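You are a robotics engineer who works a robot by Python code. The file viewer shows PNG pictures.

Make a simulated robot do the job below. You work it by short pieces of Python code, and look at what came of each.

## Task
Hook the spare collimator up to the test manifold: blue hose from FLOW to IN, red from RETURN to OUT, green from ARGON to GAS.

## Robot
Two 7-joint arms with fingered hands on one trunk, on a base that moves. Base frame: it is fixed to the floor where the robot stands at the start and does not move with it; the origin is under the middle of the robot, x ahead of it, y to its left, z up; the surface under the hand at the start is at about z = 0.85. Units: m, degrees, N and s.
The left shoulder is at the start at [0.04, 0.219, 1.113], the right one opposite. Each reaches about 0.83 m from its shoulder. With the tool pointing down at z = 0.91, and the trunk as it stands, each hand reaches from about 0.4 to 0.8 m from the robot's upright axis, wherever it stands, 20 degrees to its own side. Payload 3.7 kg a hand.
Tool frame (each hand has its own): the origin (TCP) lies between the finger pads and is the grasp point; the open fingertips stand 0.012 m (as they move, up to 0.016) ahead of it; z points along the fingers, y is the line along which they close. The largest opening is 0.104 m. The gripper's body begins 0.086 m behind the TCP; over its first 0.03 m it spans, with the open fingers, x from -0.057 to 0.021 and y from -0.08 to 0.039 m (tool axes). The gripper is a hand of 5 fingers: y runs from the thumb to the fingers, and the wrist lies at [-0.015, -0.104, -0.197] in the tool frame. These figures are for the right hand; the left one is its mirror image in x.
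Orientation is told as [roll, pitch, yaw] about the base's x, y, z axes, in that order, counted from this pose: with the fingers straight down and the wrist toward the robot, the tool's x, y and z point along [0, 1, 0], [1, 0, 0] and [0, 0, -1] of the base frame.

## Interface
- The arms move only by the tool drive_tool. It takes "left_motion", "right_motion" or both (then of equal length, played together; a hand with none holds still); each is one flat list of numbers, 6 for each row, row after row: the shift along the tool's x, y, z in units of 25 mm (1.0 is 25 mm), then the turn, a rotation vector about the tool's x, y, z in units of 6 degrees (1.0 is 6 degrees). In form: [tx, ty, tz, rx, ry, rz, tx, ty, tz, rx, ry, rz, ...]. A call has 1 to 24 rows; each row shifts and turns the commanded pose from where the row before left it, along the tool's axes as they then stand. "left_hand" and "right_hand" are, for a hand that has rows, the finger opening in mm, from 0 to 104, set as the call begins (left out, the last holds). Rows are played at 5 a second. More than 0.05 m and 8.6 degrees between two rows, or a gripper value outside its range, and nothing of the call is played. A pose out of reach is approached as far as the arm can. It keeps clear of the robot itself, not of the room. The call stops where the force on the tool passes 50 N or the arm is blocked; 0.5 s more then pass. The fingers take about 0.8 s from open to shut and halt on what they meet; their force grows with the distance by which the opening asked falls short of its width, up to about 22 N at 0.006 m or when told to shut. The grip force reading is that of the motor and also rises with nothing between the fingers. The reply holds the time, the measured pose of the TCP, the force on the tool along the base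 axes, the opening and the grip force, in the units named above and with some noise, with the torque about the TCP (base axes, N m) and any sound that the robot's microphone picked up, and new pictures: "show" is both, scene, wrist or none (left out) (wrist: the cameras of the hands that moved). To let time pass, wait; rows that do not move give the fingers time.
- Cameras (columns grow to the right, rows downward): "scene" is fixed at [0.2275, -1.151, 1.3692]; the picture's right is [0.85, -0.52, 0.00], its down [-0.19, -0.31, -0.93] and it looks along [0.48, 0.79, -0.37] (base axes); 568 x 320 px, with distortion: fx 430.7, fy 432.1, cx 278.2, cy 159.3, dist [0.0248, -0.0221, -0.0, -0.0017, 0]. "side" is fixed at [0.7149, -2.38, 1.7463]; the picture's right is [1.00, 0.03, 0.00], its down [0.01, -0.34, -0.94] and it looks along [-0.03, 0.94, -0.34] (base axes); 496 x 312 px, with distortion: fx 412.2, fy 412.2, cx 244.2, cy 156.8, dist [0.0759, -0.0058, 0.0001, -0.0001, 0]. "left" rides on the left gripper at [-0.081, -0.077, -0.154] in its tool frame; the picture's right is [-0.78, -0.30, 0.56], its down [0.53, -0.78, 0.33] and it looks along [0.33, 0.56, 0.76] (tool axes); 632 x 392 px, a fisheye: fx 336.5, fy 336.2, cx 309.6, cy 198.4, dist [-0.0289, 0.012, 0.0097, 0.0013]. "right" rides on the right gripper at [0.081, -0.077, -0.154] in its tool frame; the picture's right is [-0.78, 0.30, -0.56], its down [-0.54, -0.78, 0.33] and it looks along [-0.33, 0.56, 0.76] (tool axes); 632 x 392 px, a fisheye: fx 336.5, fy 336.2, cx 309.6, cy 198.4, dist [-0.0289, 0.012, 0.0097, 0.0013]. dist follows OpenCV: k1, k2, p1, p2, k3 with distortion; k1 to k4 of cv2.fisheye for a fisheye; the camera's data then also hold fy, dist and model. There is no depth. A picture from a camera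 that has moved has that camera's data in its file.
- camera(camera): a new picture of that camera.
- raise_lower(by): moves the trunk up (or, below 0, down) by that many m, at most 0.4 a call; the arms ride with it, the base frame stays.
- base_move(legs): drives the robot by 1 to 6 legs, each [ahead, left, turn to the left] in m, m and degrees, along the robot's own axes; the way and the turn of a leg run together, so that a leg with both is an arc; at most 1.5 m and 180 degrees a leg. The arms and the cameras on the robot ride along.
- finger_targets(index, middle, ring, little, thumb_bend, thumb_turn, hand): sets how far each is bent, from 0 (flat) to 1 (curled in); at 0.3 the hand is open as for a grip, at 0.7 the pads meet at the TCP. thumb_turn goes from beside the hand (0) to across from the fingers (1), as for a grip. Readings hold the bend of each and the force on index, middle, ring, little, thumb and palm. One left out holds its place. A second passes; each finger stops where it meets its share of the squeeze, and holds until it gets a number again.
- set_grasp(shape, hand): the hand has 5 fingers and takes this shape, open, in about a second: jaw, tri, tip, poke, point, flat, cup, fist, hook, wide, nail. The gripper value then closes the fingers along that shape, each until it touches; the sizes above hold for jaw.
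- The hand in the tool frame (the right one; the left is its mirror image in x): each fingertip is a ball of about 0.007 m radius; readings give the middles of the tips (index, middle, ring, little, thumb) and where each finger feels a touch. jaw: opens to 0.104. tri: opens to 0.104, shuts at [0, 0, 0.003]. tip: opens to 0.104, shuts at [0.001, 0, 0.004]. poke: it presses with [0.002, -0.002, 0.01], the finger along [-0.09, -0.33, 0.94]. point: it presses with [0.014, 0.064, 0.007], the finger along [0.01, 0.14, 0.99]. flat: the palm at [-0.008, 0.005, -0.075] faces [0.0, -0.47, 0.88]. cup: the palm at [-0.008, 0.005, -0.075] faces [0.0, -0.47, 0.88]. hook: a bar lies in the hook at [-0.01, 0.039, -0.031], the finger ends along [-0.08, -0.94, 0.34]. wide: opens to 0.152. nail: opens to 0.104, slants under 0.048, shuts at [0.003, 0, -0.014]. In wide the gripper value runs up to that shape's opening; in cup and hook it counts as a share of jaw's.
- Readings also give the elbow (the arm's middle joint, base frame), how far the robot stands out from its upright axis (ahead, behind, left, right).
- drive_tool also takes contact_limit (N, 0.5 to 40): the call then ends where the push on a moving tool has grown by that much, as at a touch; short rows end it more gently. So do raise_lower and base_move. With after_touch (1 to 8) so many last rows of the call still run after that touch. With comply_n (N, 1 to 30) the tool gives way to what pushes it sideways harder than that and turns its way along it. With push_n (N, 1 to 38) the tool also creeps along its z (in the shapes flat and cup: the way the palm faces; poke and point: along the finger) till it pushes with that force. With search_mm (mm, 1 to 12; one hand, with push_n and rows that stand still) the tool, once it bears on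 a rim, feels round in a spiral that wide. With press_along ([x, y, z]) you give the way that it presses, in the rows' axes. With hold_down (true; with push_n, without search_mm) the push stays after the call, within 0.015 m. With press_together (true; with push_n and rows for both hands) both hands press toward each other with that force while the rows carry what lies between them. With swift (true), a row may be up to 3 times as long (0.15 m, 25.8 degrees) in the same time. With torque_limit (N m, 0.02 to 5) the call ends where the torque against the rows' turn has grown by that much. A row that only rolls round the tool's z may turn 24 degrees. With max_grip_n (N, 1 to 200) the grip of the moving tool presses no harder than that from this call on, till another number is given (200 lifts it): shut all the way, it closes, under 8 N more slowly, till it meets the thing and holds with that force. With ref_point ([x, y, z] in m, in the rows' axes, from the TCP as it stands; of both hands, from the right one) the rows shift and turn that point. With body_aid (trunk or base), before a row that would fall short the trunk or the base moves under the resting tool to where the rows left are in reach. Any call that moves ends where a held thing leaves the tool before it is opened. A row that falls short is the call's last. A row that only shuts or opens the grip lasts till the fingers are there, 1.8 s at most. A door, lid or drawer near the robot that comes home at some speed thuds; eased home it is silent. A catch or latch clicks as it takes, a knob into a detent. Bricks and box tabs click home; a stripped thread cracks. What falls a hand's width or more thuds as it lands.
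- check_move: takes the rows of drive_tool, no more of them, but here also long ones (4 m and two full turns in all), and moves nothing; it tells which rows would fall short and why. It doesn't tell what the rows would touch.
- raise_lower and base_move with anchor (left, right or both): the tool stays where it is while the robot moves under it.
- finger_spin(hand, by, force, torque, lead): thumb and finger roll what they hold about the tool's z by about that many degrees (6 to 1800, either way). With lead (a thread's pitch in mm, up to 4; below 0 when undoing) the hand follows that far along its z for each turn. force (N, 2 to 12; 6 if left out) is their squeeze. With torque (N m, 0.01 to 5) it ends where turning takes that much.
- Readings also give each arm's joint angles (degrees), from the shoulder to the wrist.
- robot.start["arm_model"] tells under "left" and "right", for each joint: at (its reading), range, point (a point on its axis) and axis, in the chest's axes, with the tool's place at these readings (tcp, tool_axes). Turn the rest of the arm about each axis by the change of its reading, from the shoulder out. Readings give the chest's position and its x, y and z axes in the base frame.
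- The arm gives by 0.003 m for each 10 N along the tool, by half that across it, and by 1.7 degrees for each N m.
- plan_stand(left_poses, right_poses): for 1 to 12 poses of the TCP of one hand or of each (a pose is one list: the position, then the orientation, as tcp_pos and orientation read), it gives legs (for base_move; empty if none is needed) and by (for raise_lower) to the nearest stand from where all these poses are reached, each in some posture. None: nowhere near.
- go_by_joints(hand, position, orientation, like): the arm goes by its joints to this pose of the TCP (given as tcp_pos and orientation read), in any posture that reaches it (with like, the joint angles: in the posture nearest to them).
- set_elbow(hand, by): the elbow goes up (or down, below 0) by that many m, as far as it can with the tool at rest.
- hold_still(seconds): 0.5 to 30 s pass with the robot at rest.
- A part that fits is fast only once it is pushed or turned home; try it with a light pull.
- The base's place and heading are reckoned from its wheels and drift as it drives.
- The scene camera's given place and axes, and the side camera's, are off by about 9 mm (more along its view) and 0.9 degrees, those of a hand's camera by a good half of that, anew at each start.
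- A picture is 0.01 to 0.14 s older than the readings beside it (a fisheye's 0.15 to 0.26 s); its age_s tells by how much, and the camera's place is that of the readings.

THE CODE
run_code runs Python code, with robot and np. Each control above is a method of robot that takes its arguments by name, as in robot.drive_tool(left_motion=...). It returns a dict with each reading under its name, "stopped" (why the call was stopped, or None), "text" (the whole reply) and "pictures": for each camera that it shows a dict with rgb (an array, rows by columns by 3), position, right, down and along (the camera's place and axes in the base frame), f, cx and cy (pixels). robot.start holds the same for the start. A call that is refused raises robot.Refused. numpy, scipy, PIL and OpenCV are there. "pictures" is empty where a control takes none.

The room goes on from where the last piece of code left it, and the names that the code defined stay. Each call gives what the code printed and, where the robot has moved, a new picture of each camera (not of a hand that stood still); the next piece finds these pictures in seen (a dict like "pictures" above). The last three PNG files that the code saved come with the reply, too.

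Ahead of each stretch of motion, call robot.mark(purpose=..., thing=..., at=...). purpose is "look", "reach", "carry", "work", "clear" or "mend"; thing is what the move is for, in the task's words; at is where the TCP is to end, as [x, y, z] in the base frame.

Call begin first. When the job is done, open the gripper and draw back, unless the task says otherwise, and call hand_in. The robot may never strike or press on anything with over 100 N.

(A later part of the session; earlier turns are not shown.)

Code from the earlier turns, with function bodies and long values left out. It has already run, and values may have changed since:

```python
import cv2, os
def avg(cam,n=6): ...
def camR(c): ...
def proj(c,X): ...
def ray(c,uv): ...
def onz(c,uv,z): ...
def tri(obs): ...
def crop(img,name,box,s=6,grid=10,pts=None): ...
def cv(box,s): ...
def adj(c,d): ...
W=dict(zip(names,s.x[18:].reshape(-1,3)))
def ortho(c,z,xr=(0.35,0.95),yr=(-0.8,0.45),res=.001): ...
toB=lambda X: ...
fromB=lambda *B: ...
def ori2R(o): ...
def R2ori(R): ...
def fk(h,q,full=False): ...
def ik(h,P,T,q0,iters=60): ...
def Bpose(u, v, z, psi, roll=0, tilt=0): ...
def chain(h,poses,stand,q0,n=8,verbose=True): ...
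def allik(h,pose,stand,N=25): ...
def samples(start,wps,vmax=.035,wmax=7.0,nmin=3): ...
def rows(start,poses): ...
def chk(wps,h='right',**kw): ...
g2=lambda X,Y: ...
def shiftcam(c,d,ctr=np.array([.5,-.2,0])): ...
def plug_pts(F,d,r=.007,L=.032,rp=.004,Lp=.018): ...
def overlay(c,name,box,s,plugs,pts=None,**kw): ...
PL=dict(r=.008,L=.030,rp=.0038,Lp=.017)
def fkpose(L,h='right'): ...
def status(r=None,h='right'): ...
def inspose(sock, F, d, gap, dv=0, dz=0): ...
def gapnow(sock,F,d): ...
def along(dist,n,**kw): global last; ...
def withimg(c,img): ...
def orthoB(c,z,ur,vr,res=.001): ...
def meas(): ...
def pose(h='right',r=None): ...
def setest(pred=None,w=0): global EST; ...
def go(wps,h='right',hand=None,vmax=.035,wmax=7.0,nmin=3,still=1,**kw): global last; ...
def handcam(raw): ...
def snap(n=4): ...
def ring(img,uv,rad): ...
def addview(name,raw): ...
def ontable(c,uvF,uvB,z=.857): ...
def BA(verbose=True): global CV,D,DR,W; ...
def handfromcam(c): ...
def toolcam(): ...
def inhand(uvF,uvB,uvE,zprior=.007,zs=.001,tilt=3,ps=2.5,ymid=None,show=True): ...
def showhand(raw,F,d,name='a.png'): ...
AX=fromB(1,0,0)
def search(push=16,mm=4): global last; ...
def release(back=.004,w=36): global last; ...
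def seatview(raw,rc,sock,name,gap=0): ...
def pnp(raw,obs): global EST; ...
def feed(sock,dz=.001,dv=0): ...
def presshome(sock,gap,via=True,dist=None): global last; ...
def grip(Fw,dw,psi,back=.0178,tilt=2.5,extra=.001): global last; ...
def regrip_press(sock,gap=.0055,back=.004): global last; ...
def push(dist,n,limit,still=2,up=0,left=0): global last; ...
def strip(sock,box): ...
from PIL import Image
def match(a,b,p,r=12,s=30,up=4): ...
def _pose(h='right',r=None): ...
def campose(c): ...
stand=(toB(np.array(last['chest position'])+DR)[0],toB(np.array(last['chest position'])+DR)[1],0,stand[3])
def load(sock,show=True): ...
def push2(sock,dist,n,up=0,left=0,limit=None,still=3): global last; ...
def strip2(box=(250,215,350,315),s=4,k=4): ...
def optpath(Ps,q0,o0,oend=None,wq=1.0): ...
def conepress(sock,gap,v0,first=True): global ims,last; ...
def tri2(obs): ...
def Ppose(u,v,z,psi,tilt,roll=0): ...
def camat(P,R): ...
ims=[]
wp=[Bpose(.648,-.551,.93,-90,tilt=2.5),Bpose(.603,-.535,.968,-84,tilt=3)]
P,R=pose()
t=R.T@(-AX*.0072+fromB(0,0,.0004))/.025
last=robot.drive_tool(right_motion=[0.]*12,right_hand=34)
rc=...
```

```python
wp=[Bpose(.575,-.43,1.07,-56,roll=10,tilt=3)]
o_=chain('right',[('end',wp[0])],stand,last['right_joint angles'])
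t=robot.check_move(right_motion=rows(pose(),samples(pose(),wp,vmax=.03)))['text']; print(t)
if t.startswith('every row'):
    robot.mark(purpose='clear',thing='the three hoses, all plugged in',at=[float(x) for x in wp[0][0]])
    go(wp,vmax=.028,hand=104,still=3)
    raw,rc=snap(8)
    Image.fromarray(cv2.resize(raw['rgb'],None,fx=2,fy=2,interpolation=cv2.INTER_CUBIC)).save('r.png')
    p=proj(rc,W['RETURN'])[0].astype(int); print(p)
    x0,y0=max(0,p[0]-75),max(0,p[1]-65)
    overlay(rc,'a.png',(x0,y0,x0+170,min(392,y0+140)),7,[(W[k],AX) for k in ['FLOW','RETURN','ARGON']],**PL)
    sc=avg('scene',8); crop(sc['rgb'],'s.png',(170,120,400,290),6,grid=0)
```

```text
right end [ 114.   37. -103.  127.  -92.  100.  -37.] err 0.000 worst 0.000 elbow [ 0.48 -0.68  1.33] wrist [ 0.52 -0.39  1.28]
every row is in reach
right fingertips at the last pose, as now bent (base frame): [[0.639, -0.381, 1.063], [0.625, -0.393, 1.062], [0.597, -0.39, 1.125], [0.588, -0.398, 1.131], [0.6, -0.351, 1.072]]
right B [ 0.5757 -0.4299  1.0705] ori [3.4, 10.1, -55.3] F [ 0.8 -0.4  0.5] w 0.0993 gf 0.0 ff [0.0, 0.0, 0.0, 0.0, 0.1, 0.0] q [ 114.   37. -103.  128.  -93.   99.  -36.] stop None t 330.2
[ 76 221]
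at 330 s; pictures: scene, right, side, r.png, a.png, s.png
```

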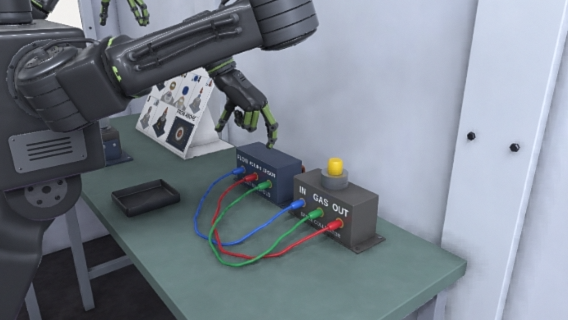

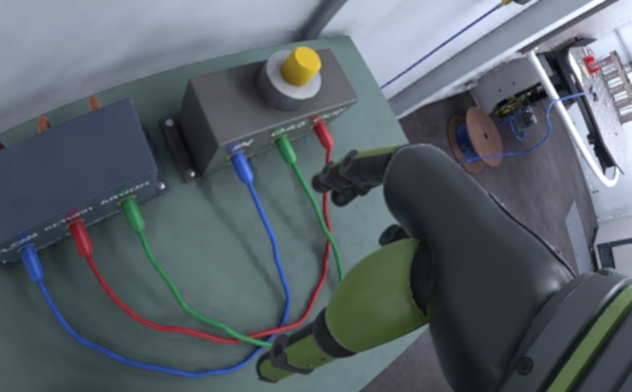

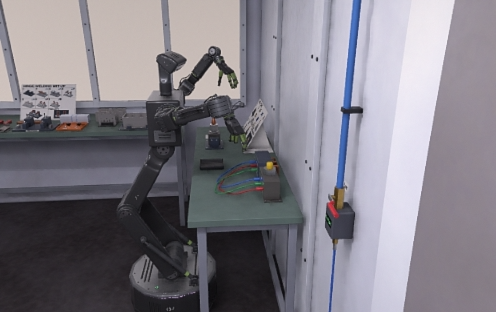

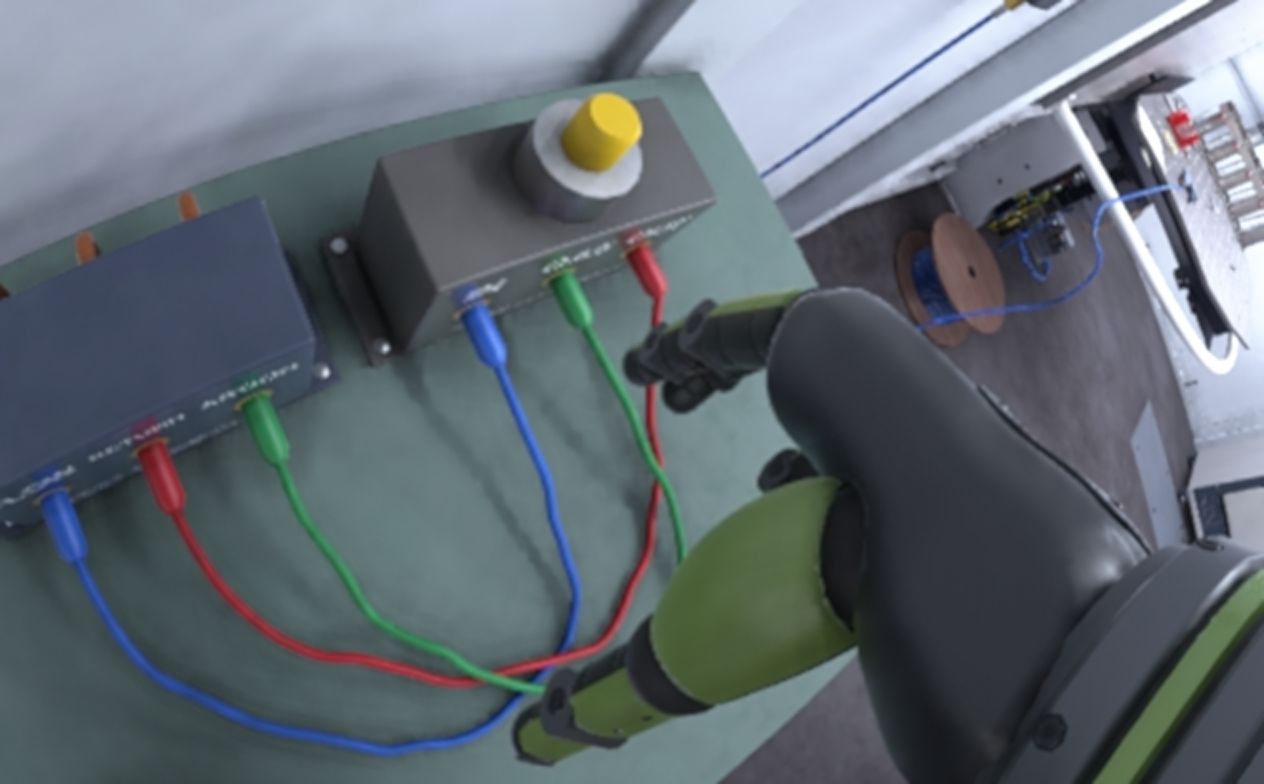

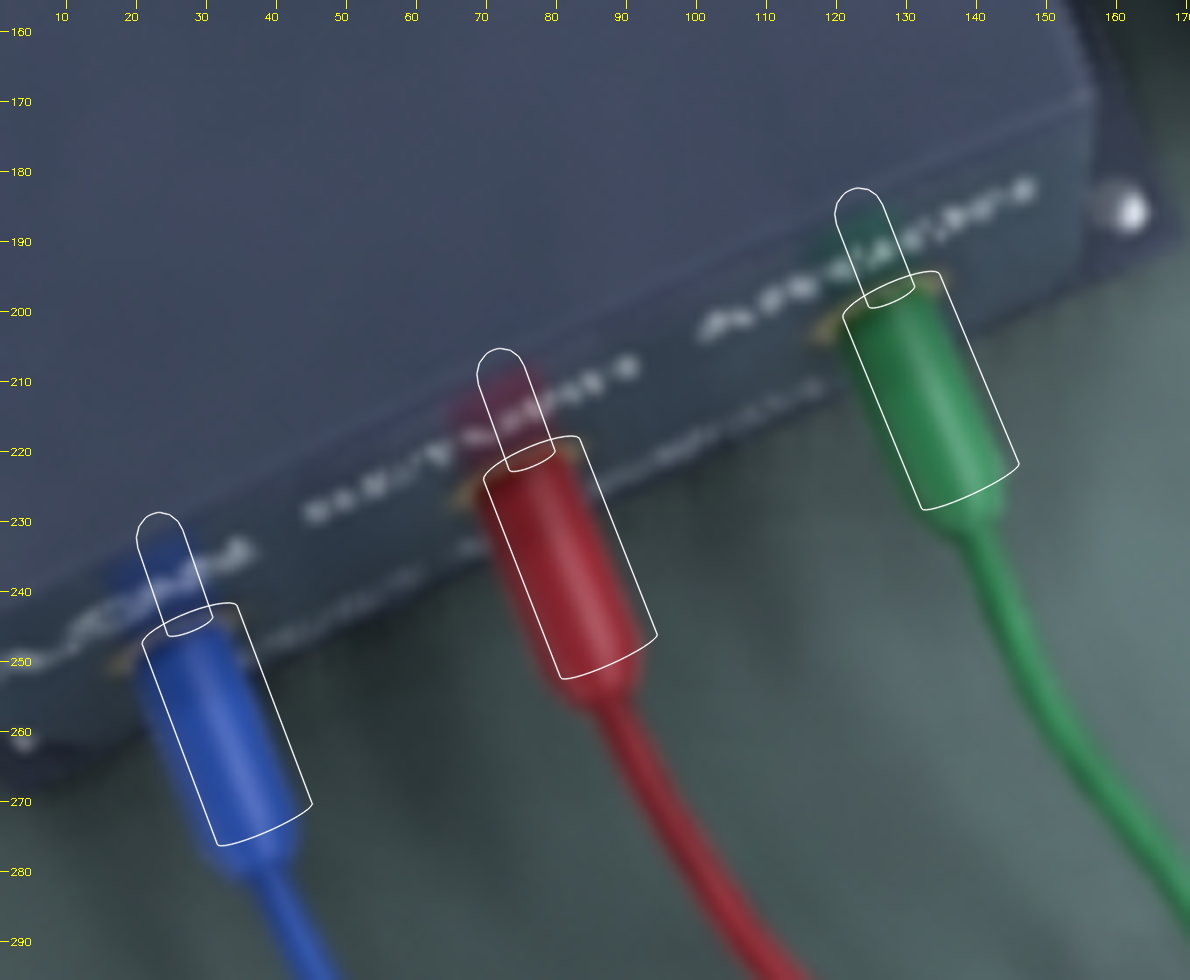

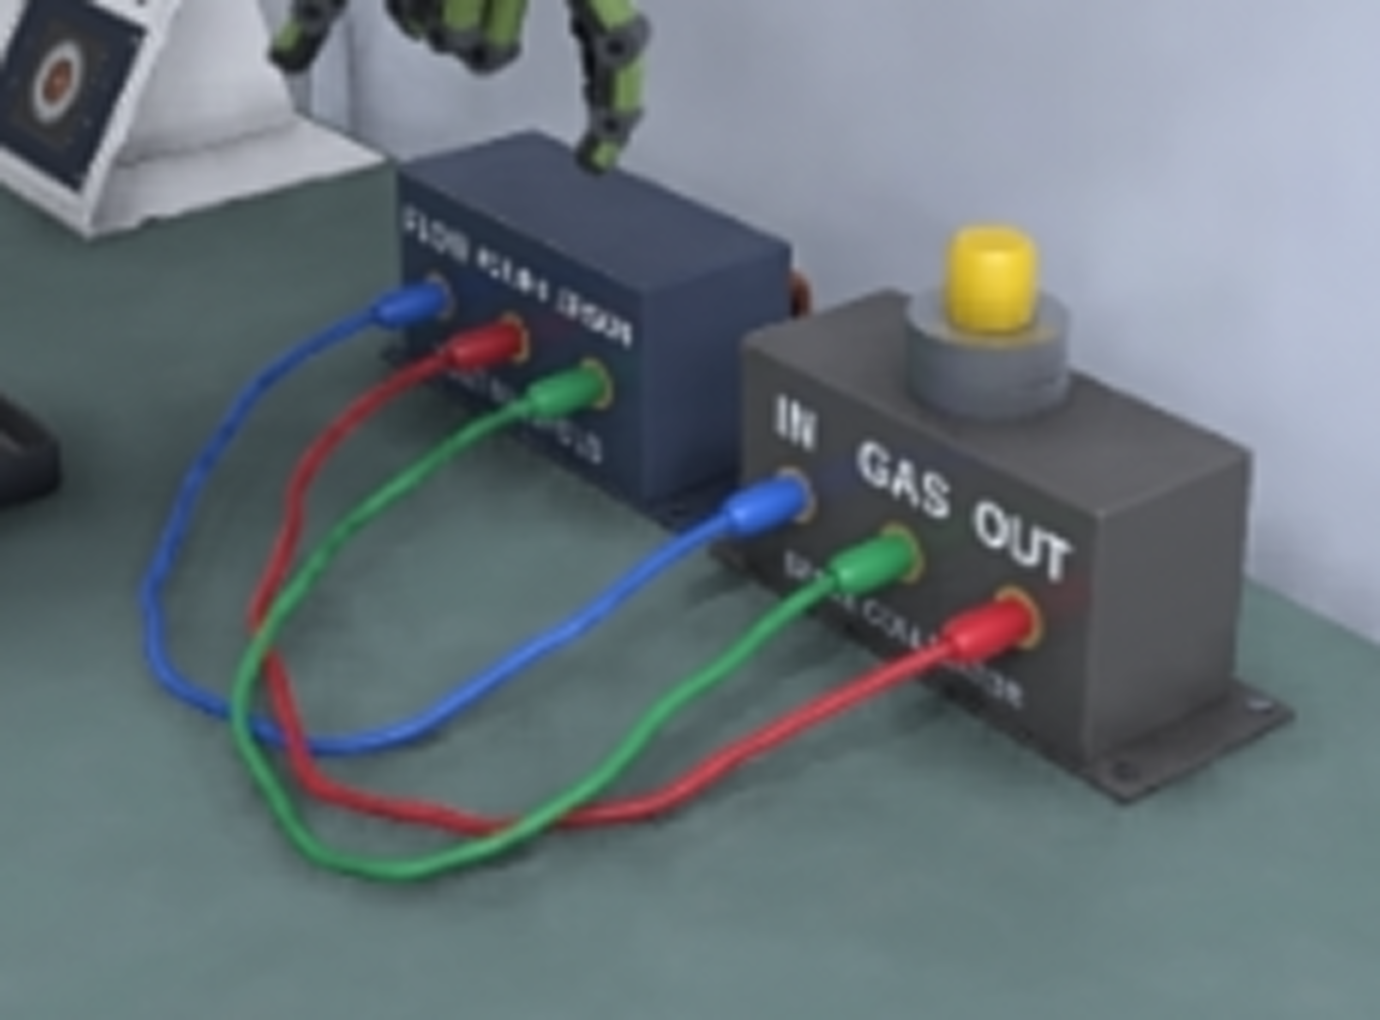

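Request:
hand_in()

```text
Handed in.
```

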